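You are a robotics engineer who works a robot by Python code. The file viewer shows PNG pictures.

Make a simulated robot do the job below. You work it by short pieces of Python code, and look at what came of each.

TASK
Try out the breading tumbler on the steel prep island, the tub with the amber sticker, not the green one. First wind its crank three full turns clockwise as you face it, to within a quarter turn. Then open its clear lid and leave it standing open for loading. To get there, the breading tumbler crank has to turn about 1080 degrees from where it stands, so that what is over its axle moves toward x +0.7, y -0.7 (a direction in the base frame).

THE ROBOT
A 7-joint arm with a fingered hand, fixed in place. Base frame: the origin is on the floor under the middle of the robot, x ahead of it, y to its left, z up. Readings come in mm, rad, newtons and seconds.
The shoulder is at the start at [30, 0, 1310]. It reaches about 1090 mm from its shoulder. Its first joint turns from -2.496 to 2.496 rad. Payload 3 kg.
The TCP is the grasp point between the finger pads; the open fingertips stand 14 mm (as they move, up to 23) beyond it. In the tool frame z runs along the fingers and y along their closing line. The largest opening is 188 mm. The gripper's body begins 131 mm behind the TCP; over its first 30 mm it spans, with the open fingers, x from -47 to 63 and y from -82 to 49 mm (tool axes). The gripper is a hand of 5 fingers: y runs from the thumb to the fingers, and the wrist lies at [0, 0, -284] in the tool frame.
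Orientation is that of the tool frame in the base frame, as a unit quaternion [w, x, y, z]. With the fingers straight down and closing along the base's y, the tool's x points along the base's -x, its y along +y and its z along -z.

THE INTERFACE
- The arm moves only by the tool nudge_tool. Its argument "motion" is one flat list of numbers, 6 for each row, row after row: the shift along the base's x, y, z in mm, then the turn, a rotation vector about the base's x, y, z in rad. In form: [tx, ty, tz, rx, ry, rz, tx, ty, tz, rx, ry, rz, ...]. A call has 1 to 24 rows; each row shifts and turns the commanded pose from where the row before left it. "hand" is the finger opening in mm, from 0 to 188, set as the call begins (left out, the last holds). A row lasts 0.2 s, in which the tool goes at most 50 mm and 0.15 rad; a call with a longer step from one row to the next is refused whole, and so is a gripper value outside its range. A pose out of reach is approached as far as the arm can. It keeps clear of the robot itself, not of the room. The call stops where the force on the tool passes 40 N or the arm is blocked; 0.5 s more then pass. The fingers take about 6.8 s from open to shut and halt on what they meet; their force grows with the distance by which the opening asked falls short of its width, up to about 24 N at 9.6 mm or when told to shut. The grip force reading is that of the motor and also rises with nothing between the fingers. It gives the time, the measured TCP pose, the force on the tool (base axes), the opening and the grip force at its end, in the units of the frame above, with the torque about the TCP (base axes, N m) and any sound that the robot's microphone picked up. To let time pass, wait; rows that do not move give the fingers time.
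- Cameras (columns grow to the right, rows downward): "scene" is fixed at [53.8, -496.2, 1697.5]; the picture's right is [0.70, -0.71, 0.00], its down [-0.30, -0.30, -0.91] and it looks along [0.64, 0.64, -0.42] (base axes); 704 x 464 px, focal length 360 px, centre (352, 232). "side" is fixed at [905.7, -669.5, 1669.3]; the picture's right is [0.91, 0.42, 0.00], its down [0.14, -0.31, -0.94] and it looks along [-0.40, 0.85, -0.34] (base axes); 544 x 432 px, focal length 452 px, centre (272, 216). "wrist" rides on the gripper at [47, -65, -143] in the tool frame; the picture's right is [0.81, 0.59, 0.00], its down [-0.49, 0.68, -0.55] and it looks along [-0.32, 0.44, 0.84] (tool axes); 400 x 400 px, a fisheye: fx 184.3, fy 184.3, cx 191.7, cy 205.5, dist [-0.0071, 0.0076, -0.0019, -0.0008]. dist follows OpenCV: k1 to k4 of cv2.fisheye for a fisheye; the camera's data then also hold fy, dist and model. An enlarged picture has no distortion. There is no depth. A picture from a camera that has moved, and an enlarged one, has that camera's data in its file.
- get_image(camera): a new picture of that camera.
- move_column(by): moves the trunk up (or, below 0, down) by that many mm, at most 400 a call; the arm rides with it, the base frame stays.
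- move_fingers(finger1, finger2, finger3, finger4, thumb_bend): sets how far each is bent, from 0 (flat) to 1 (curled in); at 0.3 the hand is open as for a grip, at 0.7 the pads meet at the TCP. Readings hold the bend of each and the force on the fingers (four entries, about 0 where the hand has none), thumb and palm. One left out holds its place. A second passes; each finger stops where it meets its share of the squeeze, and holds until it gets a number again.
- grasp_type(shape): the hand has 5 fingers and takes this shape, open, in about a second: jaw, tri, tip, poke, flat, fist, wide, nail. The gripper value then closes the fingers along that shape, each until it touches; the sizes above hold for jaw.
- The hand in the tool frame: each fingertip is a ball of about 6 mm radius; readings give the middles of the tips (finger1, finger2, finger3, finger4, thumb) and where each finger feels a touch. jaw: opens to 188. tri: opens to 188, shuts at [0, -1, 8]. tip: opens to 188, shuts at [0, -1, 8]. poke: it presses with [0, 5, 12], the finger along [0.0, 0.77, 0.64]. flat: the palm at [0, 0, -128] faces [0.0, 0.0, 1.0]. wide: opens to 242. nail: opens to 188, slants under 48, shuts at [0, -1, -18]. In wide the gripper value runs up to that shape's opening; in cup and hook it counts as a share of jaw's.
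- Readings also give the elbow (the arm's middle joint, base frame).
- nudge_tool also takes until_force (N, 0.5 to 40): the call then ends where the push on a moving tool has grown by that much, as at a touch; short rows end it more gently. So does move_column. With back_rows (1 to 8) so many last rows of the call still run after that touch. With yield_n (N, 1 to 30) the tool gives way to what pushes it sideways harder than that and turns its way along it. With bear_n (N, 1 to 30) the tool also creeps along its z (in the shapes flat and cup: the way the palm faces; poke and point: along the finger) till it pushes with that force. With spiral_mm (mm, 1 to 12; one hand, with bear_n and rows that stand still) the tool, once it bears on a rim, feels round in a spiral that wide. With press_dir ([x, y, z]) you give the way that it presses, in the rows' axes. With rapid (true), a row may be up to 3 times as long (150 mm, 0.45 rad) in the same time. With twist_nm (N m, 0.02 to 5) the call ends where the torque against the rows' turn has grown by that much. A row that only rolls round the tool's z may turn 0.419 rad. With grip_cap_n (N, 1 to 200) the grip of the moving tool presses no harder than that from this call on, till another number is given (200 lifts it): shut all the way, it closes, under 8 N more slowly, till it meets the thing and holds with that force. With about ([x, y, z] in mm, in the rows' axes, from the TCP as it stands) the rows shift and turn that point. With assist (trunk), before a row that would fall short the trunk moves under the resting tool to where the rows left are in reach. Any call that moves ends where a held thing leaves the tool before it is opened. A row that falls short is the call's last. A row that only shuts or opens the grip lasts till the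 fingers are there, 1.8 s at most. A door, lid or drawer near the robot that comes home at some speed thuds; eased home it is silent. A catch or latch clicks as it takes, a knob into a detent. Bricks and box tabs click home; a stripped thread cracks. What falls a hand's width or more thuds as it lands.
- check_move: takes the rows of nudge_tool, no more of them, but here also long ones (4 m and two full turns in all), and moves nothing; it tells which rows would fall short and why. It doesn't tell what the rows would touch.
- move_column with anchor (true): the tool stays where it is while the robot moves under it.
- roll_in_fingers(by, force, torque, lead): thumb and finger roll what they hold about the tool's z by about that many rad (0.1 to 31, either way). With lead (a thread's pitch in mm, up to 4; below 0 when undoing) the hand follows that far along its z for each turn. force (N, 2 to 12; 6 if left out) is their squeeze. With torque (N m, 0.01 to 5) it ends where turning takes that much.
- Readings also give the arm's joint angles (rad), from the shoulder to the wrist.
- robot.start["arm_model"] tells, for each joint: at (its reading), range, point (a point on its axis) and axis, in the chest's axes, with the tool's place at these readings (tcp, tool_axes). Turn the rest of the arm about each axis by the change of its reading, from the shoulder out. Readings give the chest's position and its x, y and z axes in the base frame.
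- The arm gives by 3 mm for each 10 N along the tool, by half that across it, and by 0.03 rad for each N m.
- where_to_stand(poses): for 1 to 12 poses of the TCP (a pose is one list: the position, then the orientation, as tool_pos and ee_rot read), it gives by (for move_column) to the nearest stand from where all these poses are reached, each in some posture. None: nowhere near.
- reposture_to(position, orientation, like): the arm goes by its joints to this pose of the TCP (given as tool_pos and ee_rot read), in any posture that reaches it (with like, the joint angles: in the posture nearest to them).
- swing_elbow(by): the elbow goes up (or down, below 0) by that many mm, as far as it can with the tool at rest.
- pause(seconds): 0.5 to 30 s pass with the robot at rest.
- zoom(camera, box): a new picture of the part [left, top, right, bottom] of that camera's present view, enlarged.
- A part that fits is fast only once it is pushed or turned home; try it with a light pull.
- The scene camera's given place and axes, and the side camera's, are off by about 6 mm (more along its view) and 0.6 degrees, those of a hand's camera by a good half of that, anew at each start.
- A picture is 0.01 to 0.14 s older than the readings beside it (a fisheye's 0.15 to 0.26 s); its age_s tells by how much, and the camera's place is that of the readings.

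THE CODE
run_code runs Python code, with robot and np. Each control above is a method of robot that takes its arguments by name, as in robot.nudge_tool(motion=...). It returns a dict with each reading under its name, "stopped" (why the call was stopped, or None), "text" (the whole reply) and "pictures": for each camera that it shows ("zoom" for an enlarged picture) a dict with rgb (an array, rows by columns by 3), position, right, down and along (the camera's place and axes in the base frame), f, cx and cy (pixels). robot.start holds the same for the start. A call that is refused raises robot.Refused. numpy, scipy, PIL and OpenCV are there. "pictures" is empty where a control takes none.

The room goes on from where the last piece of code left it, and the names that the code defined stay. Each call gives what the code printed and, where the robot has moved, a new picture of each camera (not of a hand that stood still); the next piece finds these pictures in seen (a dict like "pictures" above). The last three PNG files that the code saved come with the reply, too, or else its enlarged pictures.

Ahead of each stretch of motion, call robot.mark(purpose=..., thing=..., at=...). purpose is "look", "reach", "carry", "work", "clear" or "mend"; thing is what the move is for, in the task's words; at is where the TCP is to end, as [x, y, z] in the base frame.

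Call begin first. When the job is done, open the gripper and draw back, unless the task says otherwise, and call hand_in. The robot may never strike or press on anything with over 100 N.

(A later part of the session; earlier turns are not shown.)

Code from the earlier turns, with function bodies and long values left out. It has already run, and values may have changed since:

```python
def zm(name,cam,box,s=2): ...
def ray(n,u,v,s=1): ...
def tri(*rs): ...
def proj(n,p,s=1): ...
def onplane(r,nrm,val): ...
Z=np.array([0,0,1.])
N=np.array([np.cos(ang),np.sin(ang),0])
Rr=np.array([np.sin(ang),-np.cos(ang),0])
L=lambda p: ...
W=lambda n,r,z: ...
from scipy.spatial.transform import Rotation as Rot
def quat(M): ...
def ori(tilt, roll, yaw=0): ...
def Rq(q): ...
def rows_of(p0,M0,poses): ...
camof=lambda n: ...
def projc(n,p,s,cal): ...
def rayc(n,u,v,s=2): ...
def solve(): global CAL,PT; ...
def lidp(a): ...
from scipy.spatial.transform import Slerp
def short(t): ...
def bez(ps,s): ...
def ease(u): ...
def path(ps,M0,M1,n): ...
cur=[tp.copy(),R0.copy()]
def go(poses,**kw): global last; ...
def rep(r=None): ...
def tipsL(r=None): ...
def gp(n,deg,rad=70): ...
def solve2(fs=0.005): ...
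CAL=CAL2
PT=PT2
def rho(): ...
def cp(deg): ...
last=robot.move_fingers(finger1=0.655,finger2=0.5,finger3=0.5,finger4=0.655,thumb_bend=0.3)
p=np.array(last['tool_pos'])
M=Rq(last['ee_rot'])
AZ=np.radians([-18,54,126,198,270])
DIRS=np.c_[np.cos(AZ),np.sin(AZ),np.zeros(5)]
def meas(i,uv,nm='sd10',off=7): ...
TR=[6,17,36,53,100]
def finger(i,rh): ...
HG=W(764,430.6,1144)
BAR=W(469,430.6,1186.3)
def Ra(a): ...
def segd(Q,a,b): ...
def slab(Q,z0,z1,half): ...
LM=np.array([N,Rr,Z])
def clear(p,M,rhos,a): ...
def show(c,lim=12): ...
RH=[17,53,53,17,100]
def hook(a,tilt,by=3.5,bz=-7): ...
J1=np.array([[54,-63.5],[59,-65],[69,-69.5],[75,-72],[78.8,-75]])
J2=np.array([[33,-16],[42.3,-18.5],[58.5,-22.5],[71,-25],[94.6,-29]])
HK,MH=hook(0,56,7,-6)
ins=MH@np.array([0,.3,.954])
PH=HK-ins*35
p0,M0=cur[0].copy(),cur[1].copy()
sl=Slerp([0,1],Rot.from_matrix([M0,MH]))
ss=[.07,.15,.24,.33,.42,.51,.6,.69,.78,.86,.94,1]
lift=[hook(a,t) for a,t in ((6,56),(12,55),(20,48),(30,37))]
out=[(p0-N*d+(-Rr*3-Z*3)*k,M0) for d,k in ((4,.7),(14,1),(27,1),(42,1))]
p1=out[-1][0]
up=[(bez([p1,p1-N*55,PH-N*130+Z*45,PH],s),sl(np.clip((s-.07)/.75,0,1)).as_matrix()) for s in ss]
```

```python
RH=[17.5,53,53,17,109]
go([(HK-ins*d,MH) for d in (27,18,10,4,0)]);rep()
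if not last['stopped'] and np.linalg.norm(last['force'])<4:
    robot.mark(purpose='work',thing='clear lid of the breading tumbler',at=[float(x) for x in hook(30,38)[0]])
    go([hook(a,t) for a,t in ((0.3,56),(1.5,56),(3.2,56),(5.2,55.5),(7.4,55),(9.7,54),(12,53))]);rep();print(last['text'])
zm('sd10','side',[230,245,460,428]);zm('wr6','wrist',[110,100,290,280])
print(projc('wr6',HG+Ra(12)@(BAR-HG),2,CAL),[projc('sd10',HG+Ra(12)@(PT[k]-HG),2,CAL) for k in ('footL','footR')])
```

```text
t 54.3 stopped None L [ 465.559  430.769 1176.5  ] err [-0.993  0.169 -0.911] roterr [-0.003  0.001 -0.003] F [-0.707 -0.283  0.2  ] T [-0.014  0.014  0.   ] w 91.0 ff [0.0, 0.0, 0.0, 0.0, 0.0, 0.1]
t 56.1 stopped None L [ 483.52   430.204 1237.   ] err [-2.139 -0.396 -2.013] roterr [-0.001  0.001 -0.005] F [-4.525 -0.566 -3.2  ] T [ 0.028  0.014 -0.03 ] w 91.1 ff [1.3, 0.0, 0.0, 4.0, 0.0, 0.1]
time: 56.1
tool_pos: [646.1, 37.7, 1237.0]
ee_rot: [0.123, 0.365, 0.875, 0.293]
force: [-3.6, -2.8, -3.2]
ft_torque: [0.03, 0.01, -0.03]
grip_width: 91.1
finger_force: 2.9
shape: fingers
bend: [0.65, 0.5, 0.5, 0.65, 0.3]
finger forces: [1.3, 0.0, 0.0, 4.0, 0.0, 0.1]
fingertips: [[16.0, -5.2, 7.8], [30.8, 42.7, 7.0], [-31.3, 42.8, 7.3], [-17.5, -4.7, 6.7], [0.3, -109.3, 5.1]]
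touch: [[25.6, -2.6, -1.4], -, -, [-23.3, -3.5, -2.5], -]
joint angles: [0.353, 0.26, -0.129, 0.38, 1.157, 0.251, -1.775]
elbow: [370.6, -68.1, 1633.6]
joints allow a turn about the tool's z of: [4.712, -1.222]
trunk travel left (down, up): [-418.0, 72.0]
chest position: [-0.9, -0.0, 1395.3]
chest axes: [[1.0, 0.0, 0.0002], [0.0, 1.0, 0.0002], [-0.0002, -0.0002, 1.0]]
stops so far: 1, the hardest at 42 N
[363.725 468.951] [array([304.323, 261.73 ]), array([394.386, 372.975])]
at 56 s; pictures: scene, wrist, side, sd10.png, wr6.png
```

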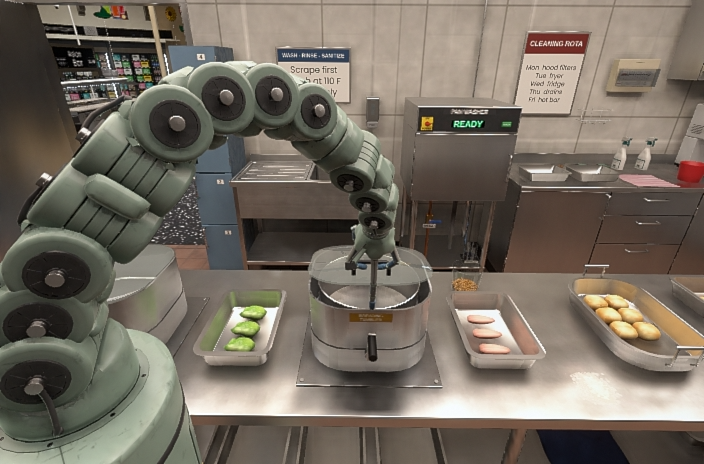

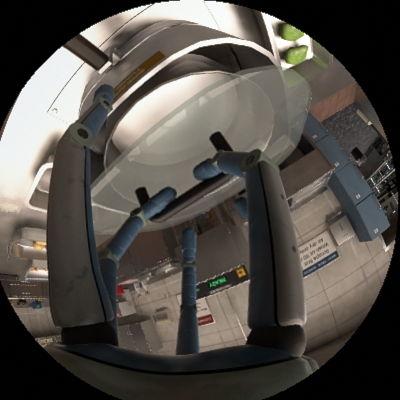

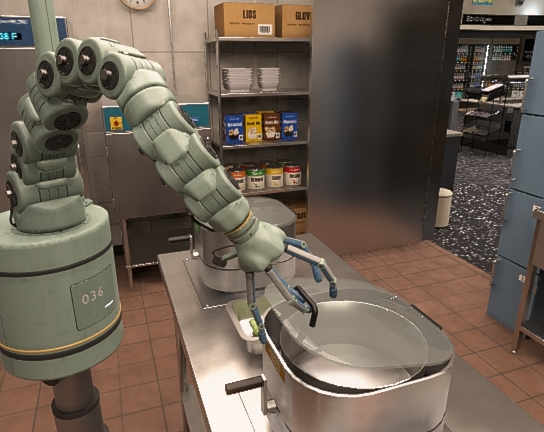

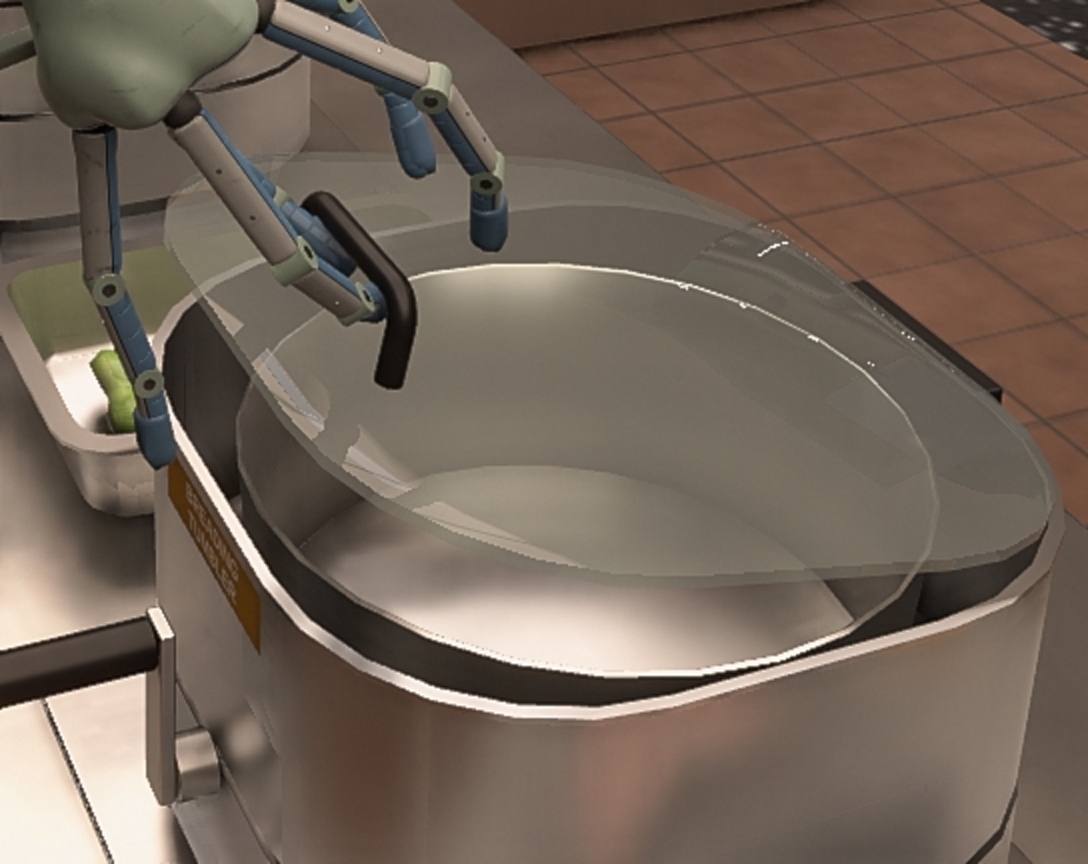

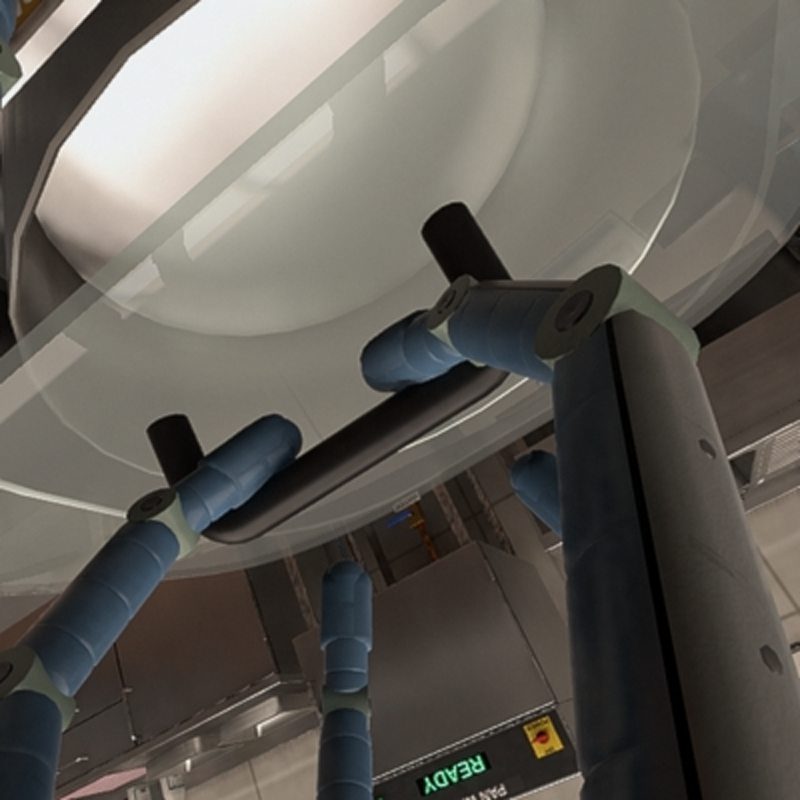

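```python
ps=[(15,51.5),(18.5,49),(22,46),(25.5,43),(29,40),(32,38)]
for a,t in ps:print(a,show(clear(*hook(a,t),RH,a),15))
go([hook(a,t) for a,t in ps]);rep();print(last['text'])
zm('sd10','side',[250,200,420,335]);zm('wr6','wrist',[90,80,300,290]);zm('sc10','scene',[300,185,445,281])
for a in (30,31,32):print(a,projc('wr6',HG+Ra(a)@(BAR-HG),2,CAL),[projc(n,HG+Ra(a)@(PT[k]-HG),2,CAL).round() for n in ('sd10','wr6','sc10') for k in ('footL','footR')])
```

```text
15 f1-bar:0.6 f1-post:2.3 f1-lid:13.1 f4-bar:0.4 f4-post:2.4 f4-lid:13.3
18.5 f1-bar:0.6 f1-post:2.2 f1-lid:13.9 f4-bar:0.4 f4-post:2.3 f4-lid:14.0
22 f1-bar:0.6 f1-post:2.0 f1-lid:14.8 f4-bar:0.4 f4-post:2.1
25.5 f1-bar:0.6 f1-post:1.7 f4-bar:0.4 f4-post:1.8
29 f1-bar:0.6 f1-post:0.7 f1-lid:14.6 f4-bar:0.4 f4-post:1.0 f4-lid:14.7
32 f1-bar:0.6 f1-post:-0.1 f1-lid:13.2 f4-bar:0.4 f4-post:0.2 f4-lid:13.3
t 57.8 stopped None L [ 535.421  432.042 1329.5  ] err [-4.181  1.442  0.369] roterr [-0.001 -0.003 -0.007] F [-8.273 -2.051  0.1  ] T [-0.085 -0.057 -0.23 ] w 90.8 ff [2.7, 0.1, 0.0, 10.6, 0.0, 0.1]
time: 57.8
tool_pos: [684.1, 73.1, 1329.5]
ee_rot: [0.169, 0.347, 0.83, 0.403]
force: [-7.3, -4.4, 0.1]
ft_torque: [-0.1, -0.02, -0.23]
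grip_width: 90.8
finger_force: 6.6
shape: fingers
bend: [0.65, 0.5, 0.5, 0.65, 0.3]
finger forces: [2.7, 0.1, 0.0, 10.6, 0.0, 0.1]
fingertips: [[18.5, -5.6, 5.5], [30.8, 42.7, 7.0], [-31.3, 42.8, 7.3], [-16.4, -4.6, 8.3], [0.3, -109.3, 5.1]]
touch: [[37.6, -9.3, -7.6], -, -, [-34.4, -9.2, -6.9], -]
joint angles: [0.284, 0.237, -0.035, 0.386, 1.307, 0.271, -1.943]
elbow: [354.2, -79.5, 1656.6]
joints allow a turn about the tool's z of: [4.887, -1.047]
trunk travel left (down, up): [-418.0, 72.0]
chest position: [-2.1, -0.9, 1393.7]
chest axes: [[1.0, 0.0, 0.0008], [0.0, 1.0, 0.0003], [-0.0008, -0.0003, 1.0]]
stops so far: 1, the hardest at 42 N
30 [370.98 452.51] [array([393., 376.]), array([529., 504.]), array([429., 249.]), array([186., 440.]), array([527., 505.]), array([867., 508.])]
31 [381.22  464.678] [array([402., 362.]), array([538., 488.]), array([441., 267.]), array([198., 453.]), array([527., 485.]), array([867., 488.])]
32 [391.151 476.334] [array([410., 347.]), array([548., 472.]), array([452., 285.]), array([209., 465.]), array([527., 466.]), array([867., 469.])]
at 58 s; pictures: scene, wrist, side, sd10.png, wr6.png, sc10.png
```

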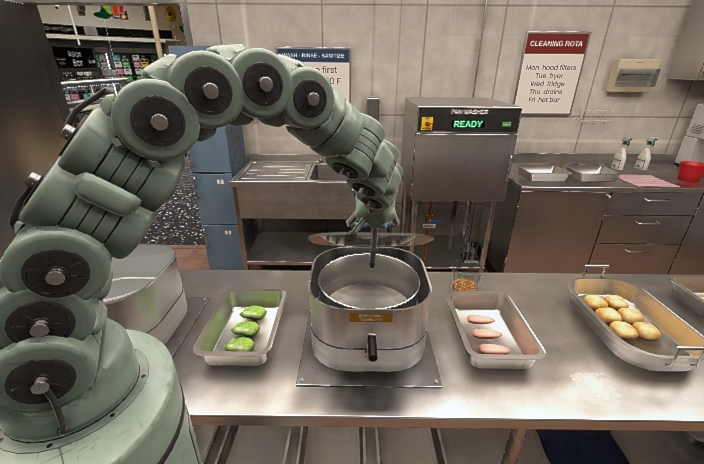

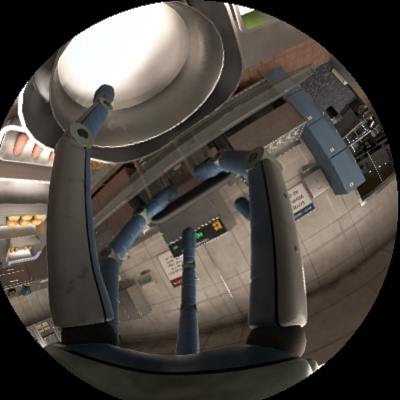

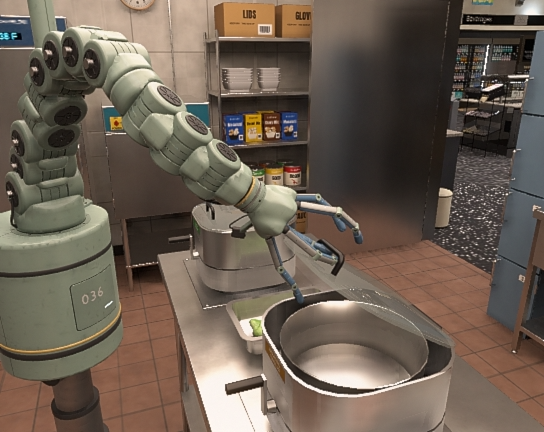

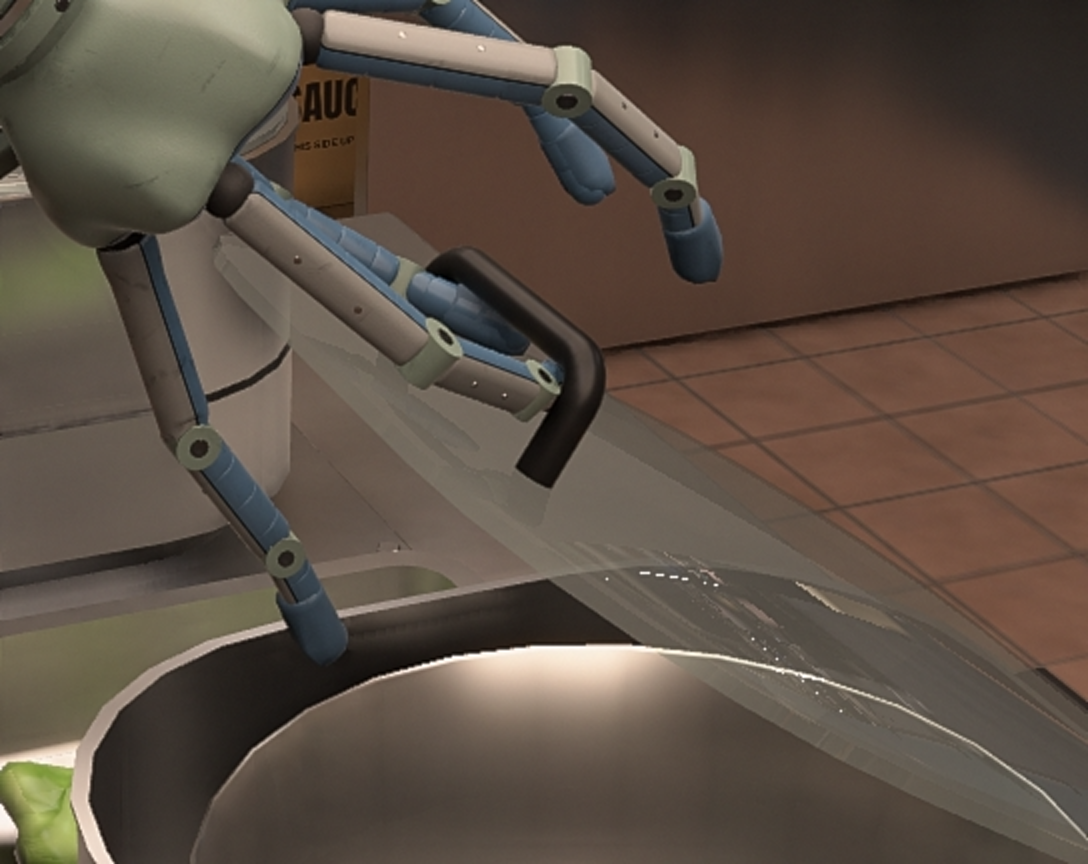

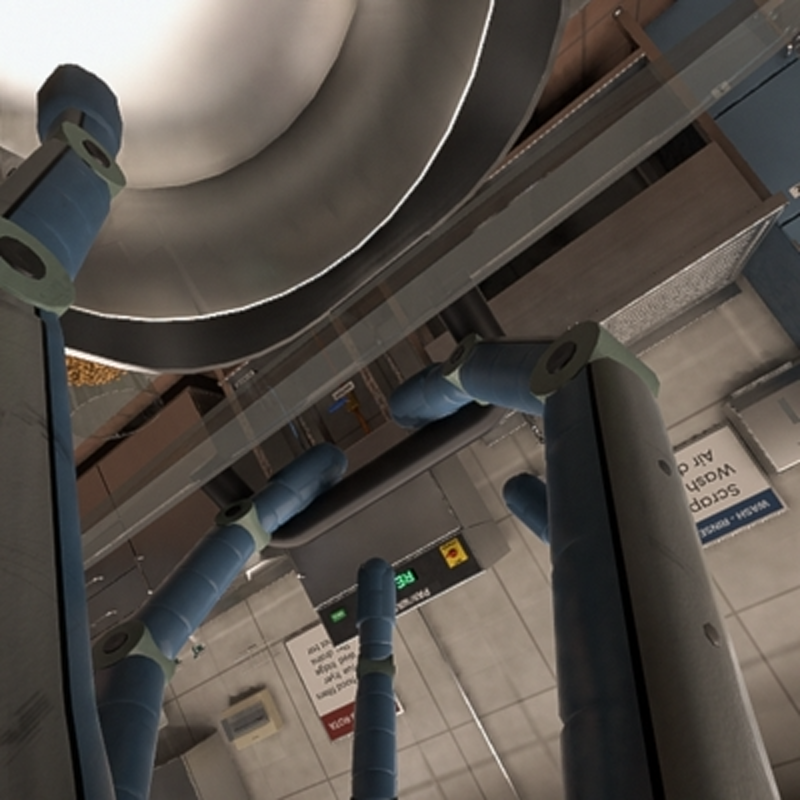

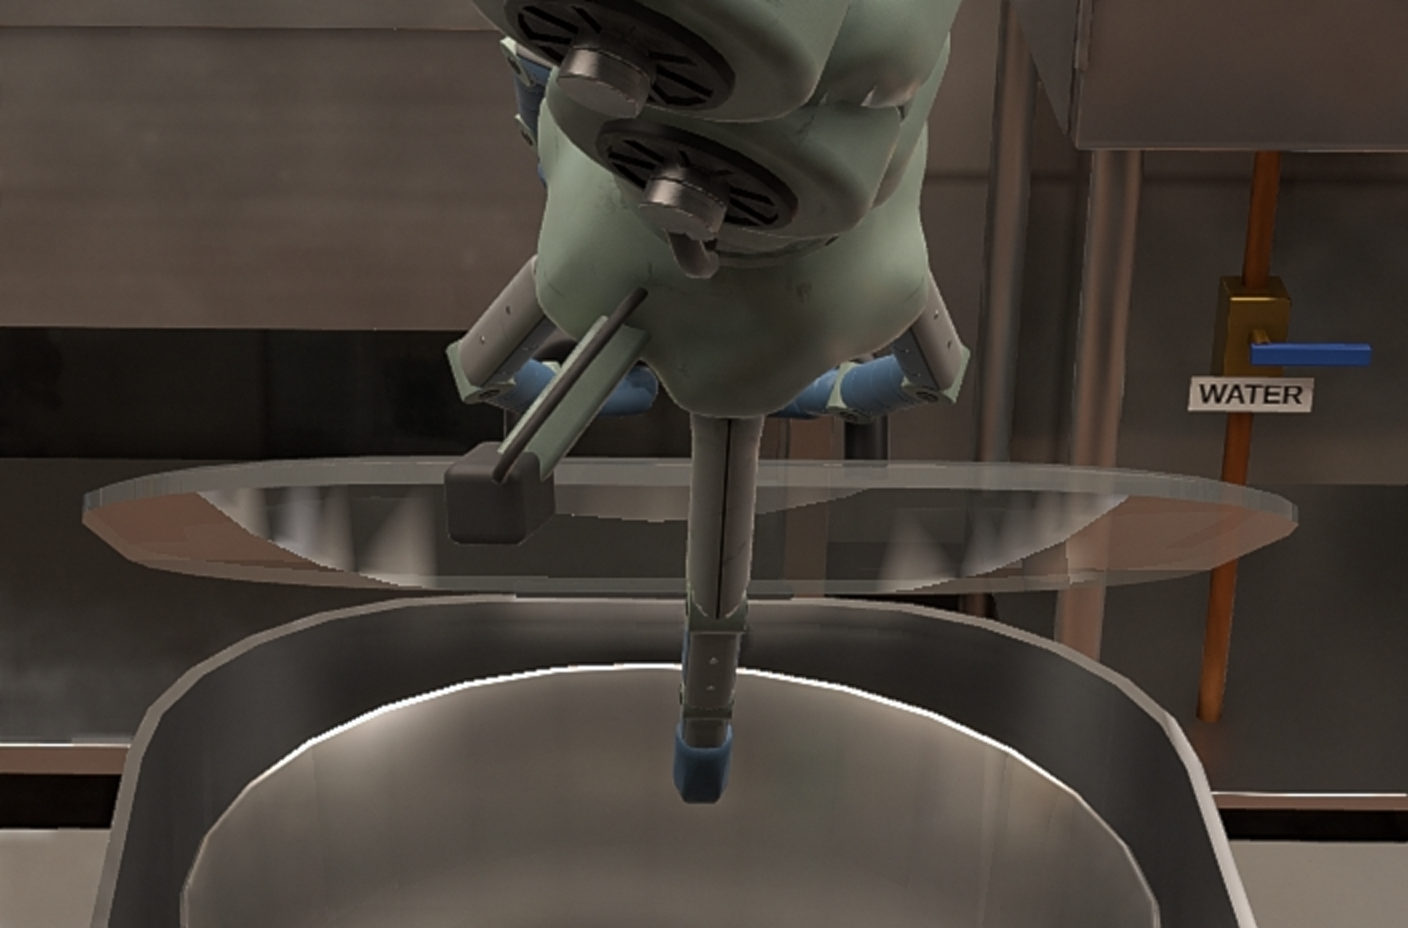

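```python
fr,e=tri(rayc('sd10',535,477),rayc('sc10',867,463));print(L(fr),e)
fr3,e=tri(rayc('sd10',535,477),rayc('sc10',867,463),rayc('wr6',222,482));print(L(fr3),e)
print('side only',L(onplane(rayc('sd10',535,477),Rr,475.6)),'post top',L(onplane(rayc('sd10',580,402),Rr,475.6)),'orig',L(onplane(rayc('sd4',645,700),Rr,475.6)))
f0=L(PT['footR'])[[0,2]];f1=L(fr3)[[0,2]]
for a in (31,31.5,32,32.5,33,33.5):
    c,s=np.cos(np.radians(a)),np.sin(np.radians(a));R2=np.array([[c,s],[-s,c]])
    h=np.linalg.solve(np.eye(2)-R2,f1-R2@f0);Hh=W(h[0],430.6,h[1])
    print(a,h,[projc('sc10',Hh+Ra(a)@(W(n_,430,z_)-Hh),2,CAL)[1].round() for n_,z_ in ((418,1151),(418,1144),(756,1151),(756,1144))])
p=np.array(last['tool_pos']);M=Rq(last['ee_rot']);print('foot in tool',M.T@(fr3-p))
```

```text
[ 513.979  475.75  1307.539] [1.91 1.91]
[ 515.389  475.216 1309.333] [4.228 0.39  4.617]
side only [ 513.496  475.6   1305.525] post top [ 526.358  475.6   1326.267] orig [ 468.947  475.6   1150.738]
31 [ 777.669 1146.347] [np.float64(439.0), np.float64(467.0), np.float64(542.0), np.float64(562.0)]
31.5 [ 772.906 1147.745] [np.float64(438.0), np.float64(466.0), np.float64(549.0), np.float64(570.0)]
32 [ 768.288 1149.1  ] [np.float64(436.0), np.float64(464.0), np.float64(557.0), np.float64(577.0)]
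32.5 [ 763.809 1150.415] [np.float64(434.0), np.float64(462.0), np.float64(564.0), np.float64(584.0)]
33 [ 759.462 1151.691] [np.float64(432.0), np.float64(460.0), np.float64(571.0), np.float64(591.0)]
33.5 [ 755.241 1152.93 ] [np.float64(431.0), np.float64(458.0), np.float64(578.0), np.float64(599.0)]
foot in tool [-43.296 -28.078  -3.019]
at 58 s; pictures: none, as the robot has not moved
```

```python
f0=np.array([468.95,1150.74]);f1=np.array([513.5,1305.5])
for a in (31,31.5,32,32.5,33,33.5):
    c,s=np.cos(np.radians(a)),np.sin(np.radians(a));R2=np.array([[c,s],[-s,c]])
    h=np.linalg.solve(np.eye(2)-R2,f1-R2@f0);Hh=W(h[0],430.6,h[1])
    print(a,h,[float(projc('sc10',Hh+Ra(a)@(W(n_,430,z_)-Hh),2,CAL)[1].round()) for n_,z_ in ((418,1151),(418,1144),(756,1151),(756,1144))])
for f in last['fingertips']:print(projc('sd10',p+M@np.array(f),2,CAL),projc('sc10',p+M@np.array(f),2,CAL))
print('rim back',L(onplane(rayc('sc10',650,598),Z,1143)))
```

```text
31 [ 770.248 1147.799] [456.0, 484.0, 554.0, 574.0]
31.5 [ 765.594 1149.139] [454.0, 482.0, 561.0, 581.0]
32 [ 761.081 1150.438] [452.0, 480.0, 568.0, 589.0]
32.5 [ 756.704 1151.698] [450.0, 478.0, 576.0, 596.0]
33 [ 752.456 1152.921] [449.0, 477.0, 583.0, 603.0]
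33.5 [ 748.331 1154.108] [447.0, 475.0, 590.0, 610.0]
[509.306 326.007] [630.937 383.649]
[589.156 182.415] [586.338 211.163]
[695.379 257.646] [816.134 213.797]
[573.035 374.32 ] [761.148 384.151]
[328.218 634.45 ] [698.626 771.063]
rim back [ 755.325  429.898 1143.   ]
at 58 s; pictures: none, as the robot has not moved
```

```python
HG=W(760.5,430.6,1149.5)
last=robot.move_fingers(thumb_bend=0.58);rep();print(last['text'],rho())
zm('sd10','side',[250,200,420,335]);zm('wr6','wrist',[90,80,300,290]);zm('sc10','scene',[300,185,445,281])
```

```text
t 59.1 stopped None L [ 536.058  432.113 1329.2  ] err [-3.545  1.513  0.069] roterr [-0.003 -0.002 -0.008] F [-7.283 -1.626  0.   ] T [-0.021 -0.049 -0.07 ] w 37.3 ff [2.2, 0.1, 0.1, 9.3, 0.0, 0.0]
time: 59.1
tool_pos: [684.6, 73.5, 1329.2]
ee_rot: [0.17, 0.347, 0.83, 0.403]
force: [-6.3, -4.0, 0.0]
mean force: [-7.15, -2.91, 1.05]
ft_torque: [-0.05, 0.02, -0.07]
grip_width: 37.3
finger_force: 5.9
shape: fingers
bend: [0.65, 0.5, 0.5, 0.66, 0.57]
finger forces: [2.2, 0.1, 0.1, 9.3, 0.0, 0.0]
fingertips: [[16.8, -5.2, 7.4], [30.8, 42.7, 7.0], [-31.3, 42.8, 7.3], [-14.5, -5.5, 6.8], [0.0, -54.7, 13.3]]
touch: [[37.5, -9.4, -8.8], -, -, [-33.2, -8.1, -7.1], -]
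joint angles: [0.281, 0.237, -0.033, 0.386, 1.311, 0.269, -1.944]
elbow: [354.2, -79.5, 1656.6]
trunk travel left (down, up): [-418.0, 72.0]
chest position: [-1.9, -1.0, 1393.6]
chest axes: [[1.0, 0.0, 0.0007], [0.0, 1.0, 0.0003], [-0.0007, -0.0003, 1.0]]
stops so far: 1, the hardest at 42 N [17.6 52.6 53.  15.5 54.7]
at 59 s; pictures: scene, wrist, side, sd10.png, wr6.png, sc10.png
```

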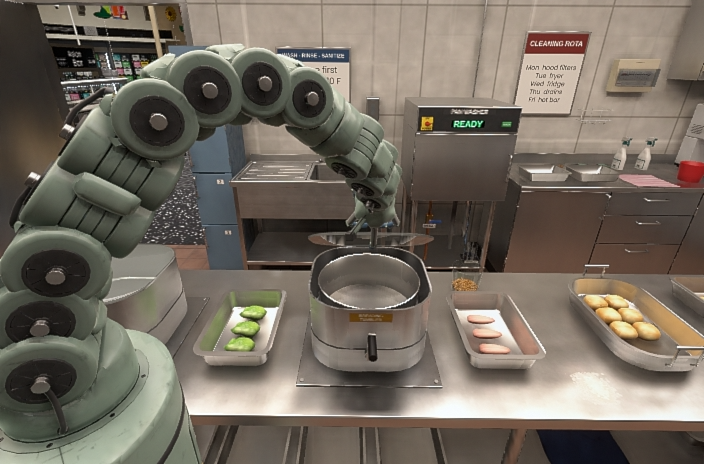

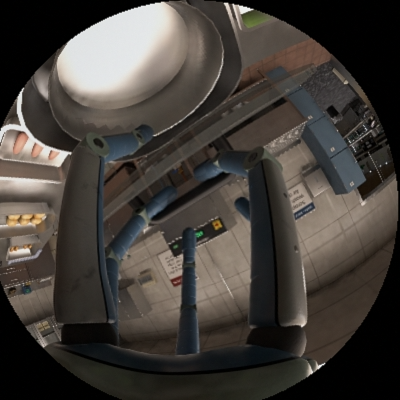

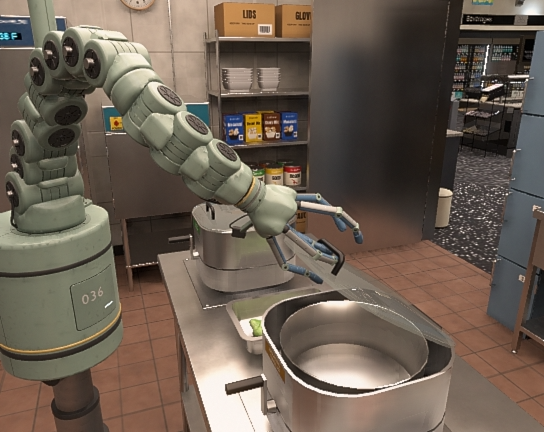

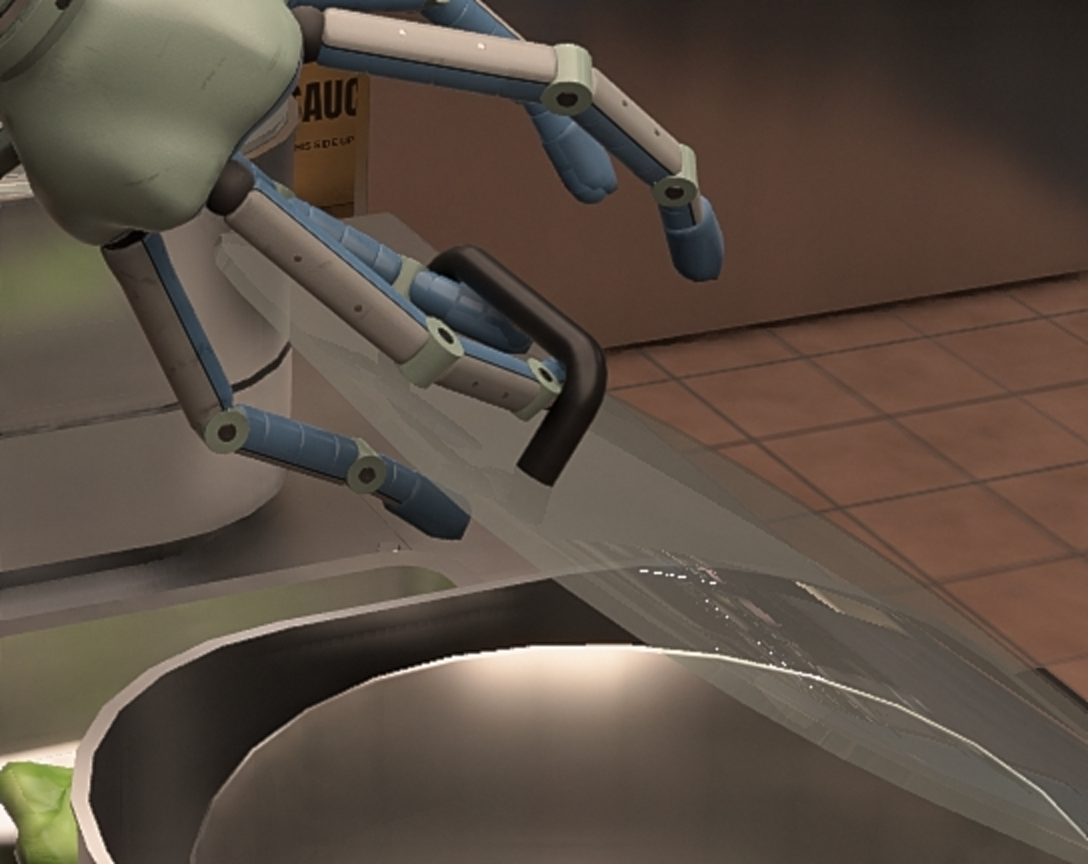

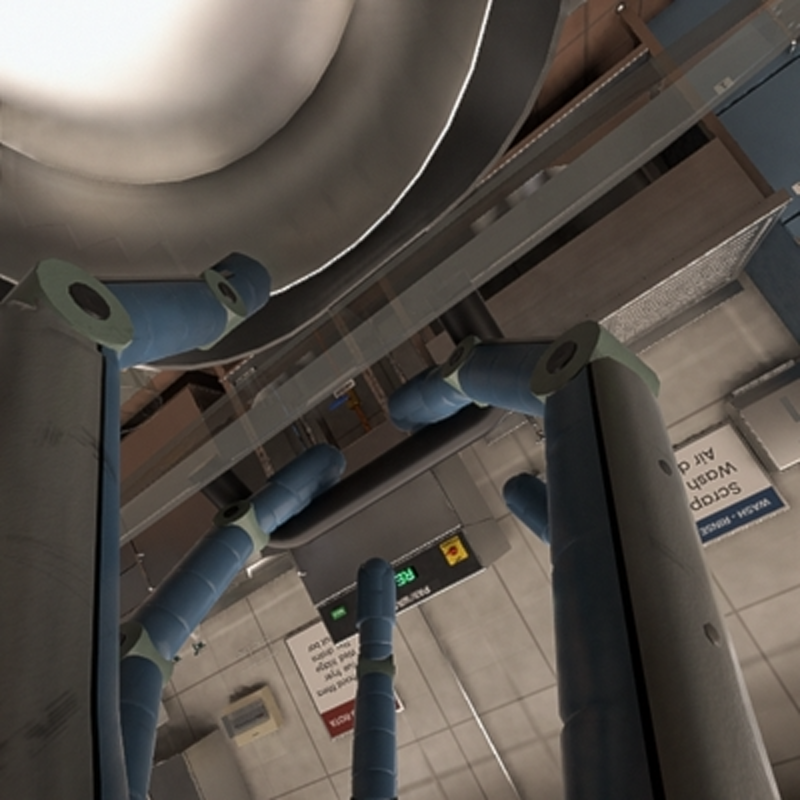

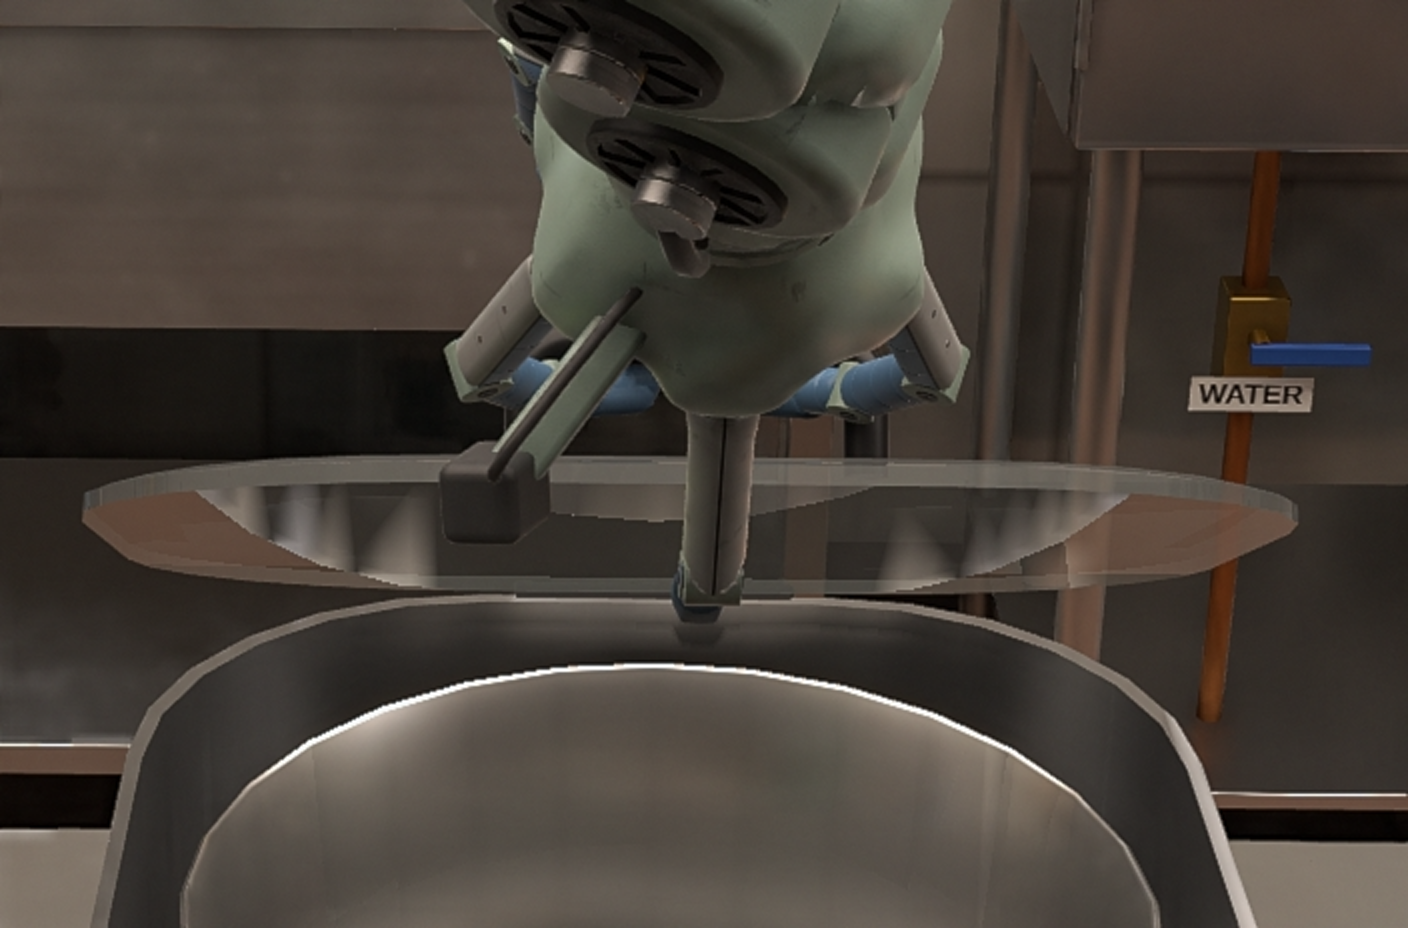

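```python
p=np.array(last['tool_pos']);M=Rq(last['ee_rot'])
print('thumb joints',meas(4,(226,432)),meas(4,(367,474)))
def inlid(q,a):return L(Ra(a).T@(q-HG)+HG)
TH=np.array([0,-52,13.5])
print('thumb in lid frame',inlid(p+M@TH,32),inlid(cur[0]+cur[1]@TH,32))
def push(a,depth,tilt,yaw=0,r=430.6):
    M=ori(tilt,180,yaw);return HG+Ra(a)@(W(418+depth,r,1137.5)-HG)-M@TH,M
seg1=[(31.5,56,38),(33,49,38),(35,42,38),(37.5,36,38),(40.5,31,38),(44,28,38),(47,26,38)]
seg2=[(51,24,37,-1),(55,23,36,-3),(59,22,35,-5),(63,22,33,-7),(67,22,31,-9),(71,22,29,-11),(75,22,27,-13),(79,22,25,-15),(83,22,23,-16),(87,22,21,-17),(91,22,19,-18),(95,22,17,-18),(100,22,15,-18),(105,22,13,-18),(110,22,11,-18)]
for s in seg1+seg2:
    c=clear(*push(*s),[17,53,53,17,52],s[0]);c.pop('th');print(s,L(push(*s)[0]).round(),show(c,25))
print(short(robot.check_move(motion=rows_of(cur[0],cur[1],[push(*s) for s in seg1+seg2]))['text']))
```

```text
thumb joints [ 72.5 -70. ] [ 61.8 -23.2]
thumb in lid frame [ 482.794  432.069 1129.812] [ 485.969  430.6   1131.652]
(31.5, 56, 38) [ 531.  431. 1338.] f1-bar:-9.7 f1-post:1.4 f1-lid:22.3 f4-bar:-9.7 f4-post:1.4 f4-lid:22.3
(33, 49, 38) [ 529.  431. 1349.] f1-bar:-7.7 f1-post:6.7 f1-lid:21.1 f4-bar:-7.7 f4-post:6.7 f4-lid:21.1
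(35, 42, 38) [ 529.  431. 1361.] f1-bar:0.8 f1-post:12.4 f1-lid:19.8 f4-bar:0.8 f4-post:12.4 f4-lid:19.8
(37.5, 36, 38) [ 531.  431. 1376.] f1-bar:8.8 f1-post:17.8 f1-lid:18.6 f4-bar:8.8 f4-post:17.8 f4-lid:18.6
(40.5, 31, 38) [ 537.  431. 1392.] f1-bar:16.2 f1-post:23.4 f1-lid:17.6 f4-bar:16.2 f4-post:23.4 f4-lid:17.6
(44, 28, 38) [ 547.  431. 1409.] f1-bar:22.1 f1-lid:16.8 f4-bar:22.1 f4-lid:16.8
(47, 26, 38) [ 557.  431. 1422.] f1-lid:16.6 f4-lid:16.6
(51, 24, 37, -1) [ 571.  431. 1439.] f1-lid:16.4 f4-lid:15.9
(55, 23, 36, -3) [ 587.  432. 1454.] f1-lid:16.2 f4-lid:15.1
(59, 22, 35, -5) [ 604.  432. 1468.] f1-lid:16.3 f4-lid:14.7
(63, 22, 33, -7) [ 621.  433. 1481.] f1-lid:15.8 f4-lid:13.9
(67, 22, 31, -9) [ 639.  433. 1491.] f1-lid:15.4 f4-lid:13.5
(71, 22, 29, -11) [ 658.  433. 1501.] f1-lid:15.3 f4-lid:13.4
(75, 22, 27, -13) [ 677.  433. 1508.] f1-lid:15.3 f4-lid:13.6
(79, 22, 25, -15) [ 697.  433. 1515.] f1-lid:15.6 f4-lid:14.3
(83, 22, 23, -16) [ 717.  433. 1519.] f1-lid:16.1 f4-lid:15.7
(87, 22, 21, -17) [ 738.  432. 1522.] f1-lid:16.9 f4-lid:17.0
(91, 22, 19, -18) [ 758.  432. 1524.] f1-lid:18.0 f4-lid:18.0
(95, 22, 17, -18) [ 779.  431. 1524.] f1-lid:18.7 f4-lid:19.4
(100, 22, 15, -18) [ 805.  431. 1521.] f1-lid:19.7 f4-lid:21.4
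(105, 22, 13, -18) [ 830.  430. 1516.] f1-lid:21.0 f4-lid:23.7
(110, 22, 11, -18) [ 856.  430. 1508.] f1-lid:22.7
every row is in reach
at 59 s; pictures: scene, wrist, side
```

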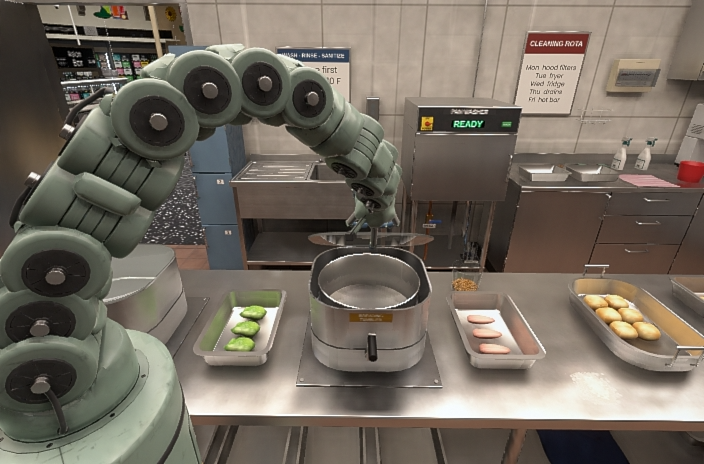

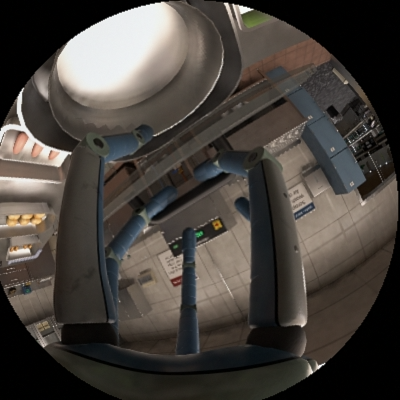

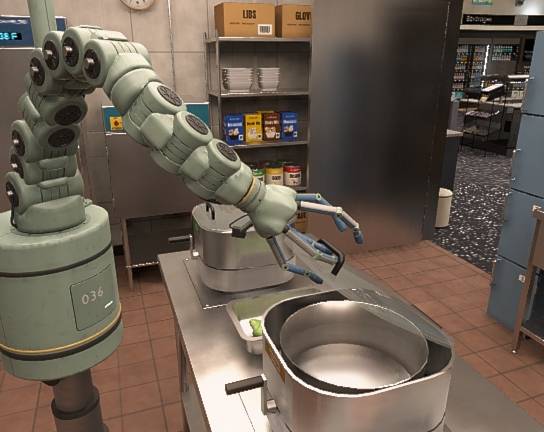

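```python
robot.mark(purpose='work',thing='clear lid of the breading tumbler',at=[float(x) for x in push(95,27,17,-18)[0]])
seg1=[(31.3,61,38),(32.2,55,38),(33.5,50,38),(35.2,46,38),(37.2,42,38),(39.7,37,38),(42.7,33,38),(46,30,38),(50,28,37,-1),(54,27,36,-3),(58,27,35,-5)]
go([push(*s) for s in seg1]);rep();print(last['text'],rho())
zm('sd10','side',[270,150,460,350]);zm('wr6','wrist',[90,80,300,290]);zm('sc10','scene',[280,140,470,266])
p=np.array(last['tool_pos']);M=Rq(last['ee_rot']);print(inlid(p+M@np.array(last['fingertips'][4]),58))
for a in (56,58,60):print(a,[projc(n,HG+Ra(a)@(PT[k]-HG),2,CAL).round() for n in ('sd10','wr6') for k in ('footL','footR')],projc('wr6',HG+Ra(a)@(W(418,430,1143)-HG),2,CAL).round())
```

```text
t 60.7 stopped stopped in row 4: the held thing left the tool; the commanded pose is now the measured one L [ 532.522  430.557 1355.   ] err [0. 0. 0.] roterr [0. 0. 0.] F [-0.495 -0.354  0.3  ] T [ 0.021 -0.007  0.   ] w 20.5 ff [0.1, 0.1, 0.0, 0.4, 0.0, 0.0]
time: 60.7
tool_pos: [681.0, 72.1, 1355.0]
ee_rot: [0.168, 0.344, 0.83, 0.405]
force: [-0.6, -0.1, 0.3]
ft_torque: [0.01, 0.02, 0.0]
grip_width: 20.5
finger_force: 0.7
shape: fingers
bend: [0.66, 0.5, 0.5, 0.66, 0.58]
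finger forces: [0.1, 0.1, 0.0, 0.4, 0.0, 0.0]
fingertips: [[14.3, -4.9, 8.1], [30.8, 42.7, 7.0], [-31.3, 42.8, 7.3], [-15.9, -5.1, 7.5], [0.1, -36.8, 9.4]]
touch: [-, -, -, [-44.0, -19.8, -26.8], -]
joint angles: [0.311, 0.222, -0.051, 0.38, 1.272, 0.286, -1.868]
elbow: [345.0, -78.2, 1674.9]
joints allow a turn about the tool's z of: [4.887, -1.222]
trunk travel left (down, up): [-418.0, 72.0]
chest position: [0.3, 0.0, 1394.8]
chest axes: [[1.0, 0.0, 0.0], [0.0, 1.0, 0.0], [0.0, 0.0, 1.0]]
stops so far: 1, the hardest at 42 N
stopped in row 4: the held thing left the tool; the commanded pose is now the measured one [15.1 52.6 53.  16.7 36.8]
[ 486.85   430.458 1033.706]
56 [array([494., 250.]), array([604., 315.]), array([575., 489.]), array([391., 589.])] [514. 648.]
58 [array([511., 237.]), array([623., 300.]), array([583., 501.]), array([403., 597.])] [527. 657.]
60 [array([529., 224.]), array([642., 286.]), array([589., 512.]), array([414., 603.])] [538. 665.]
at 61 s; pictures: scene, wrist, side, sd10.png, wr6.png, sc10.png
```

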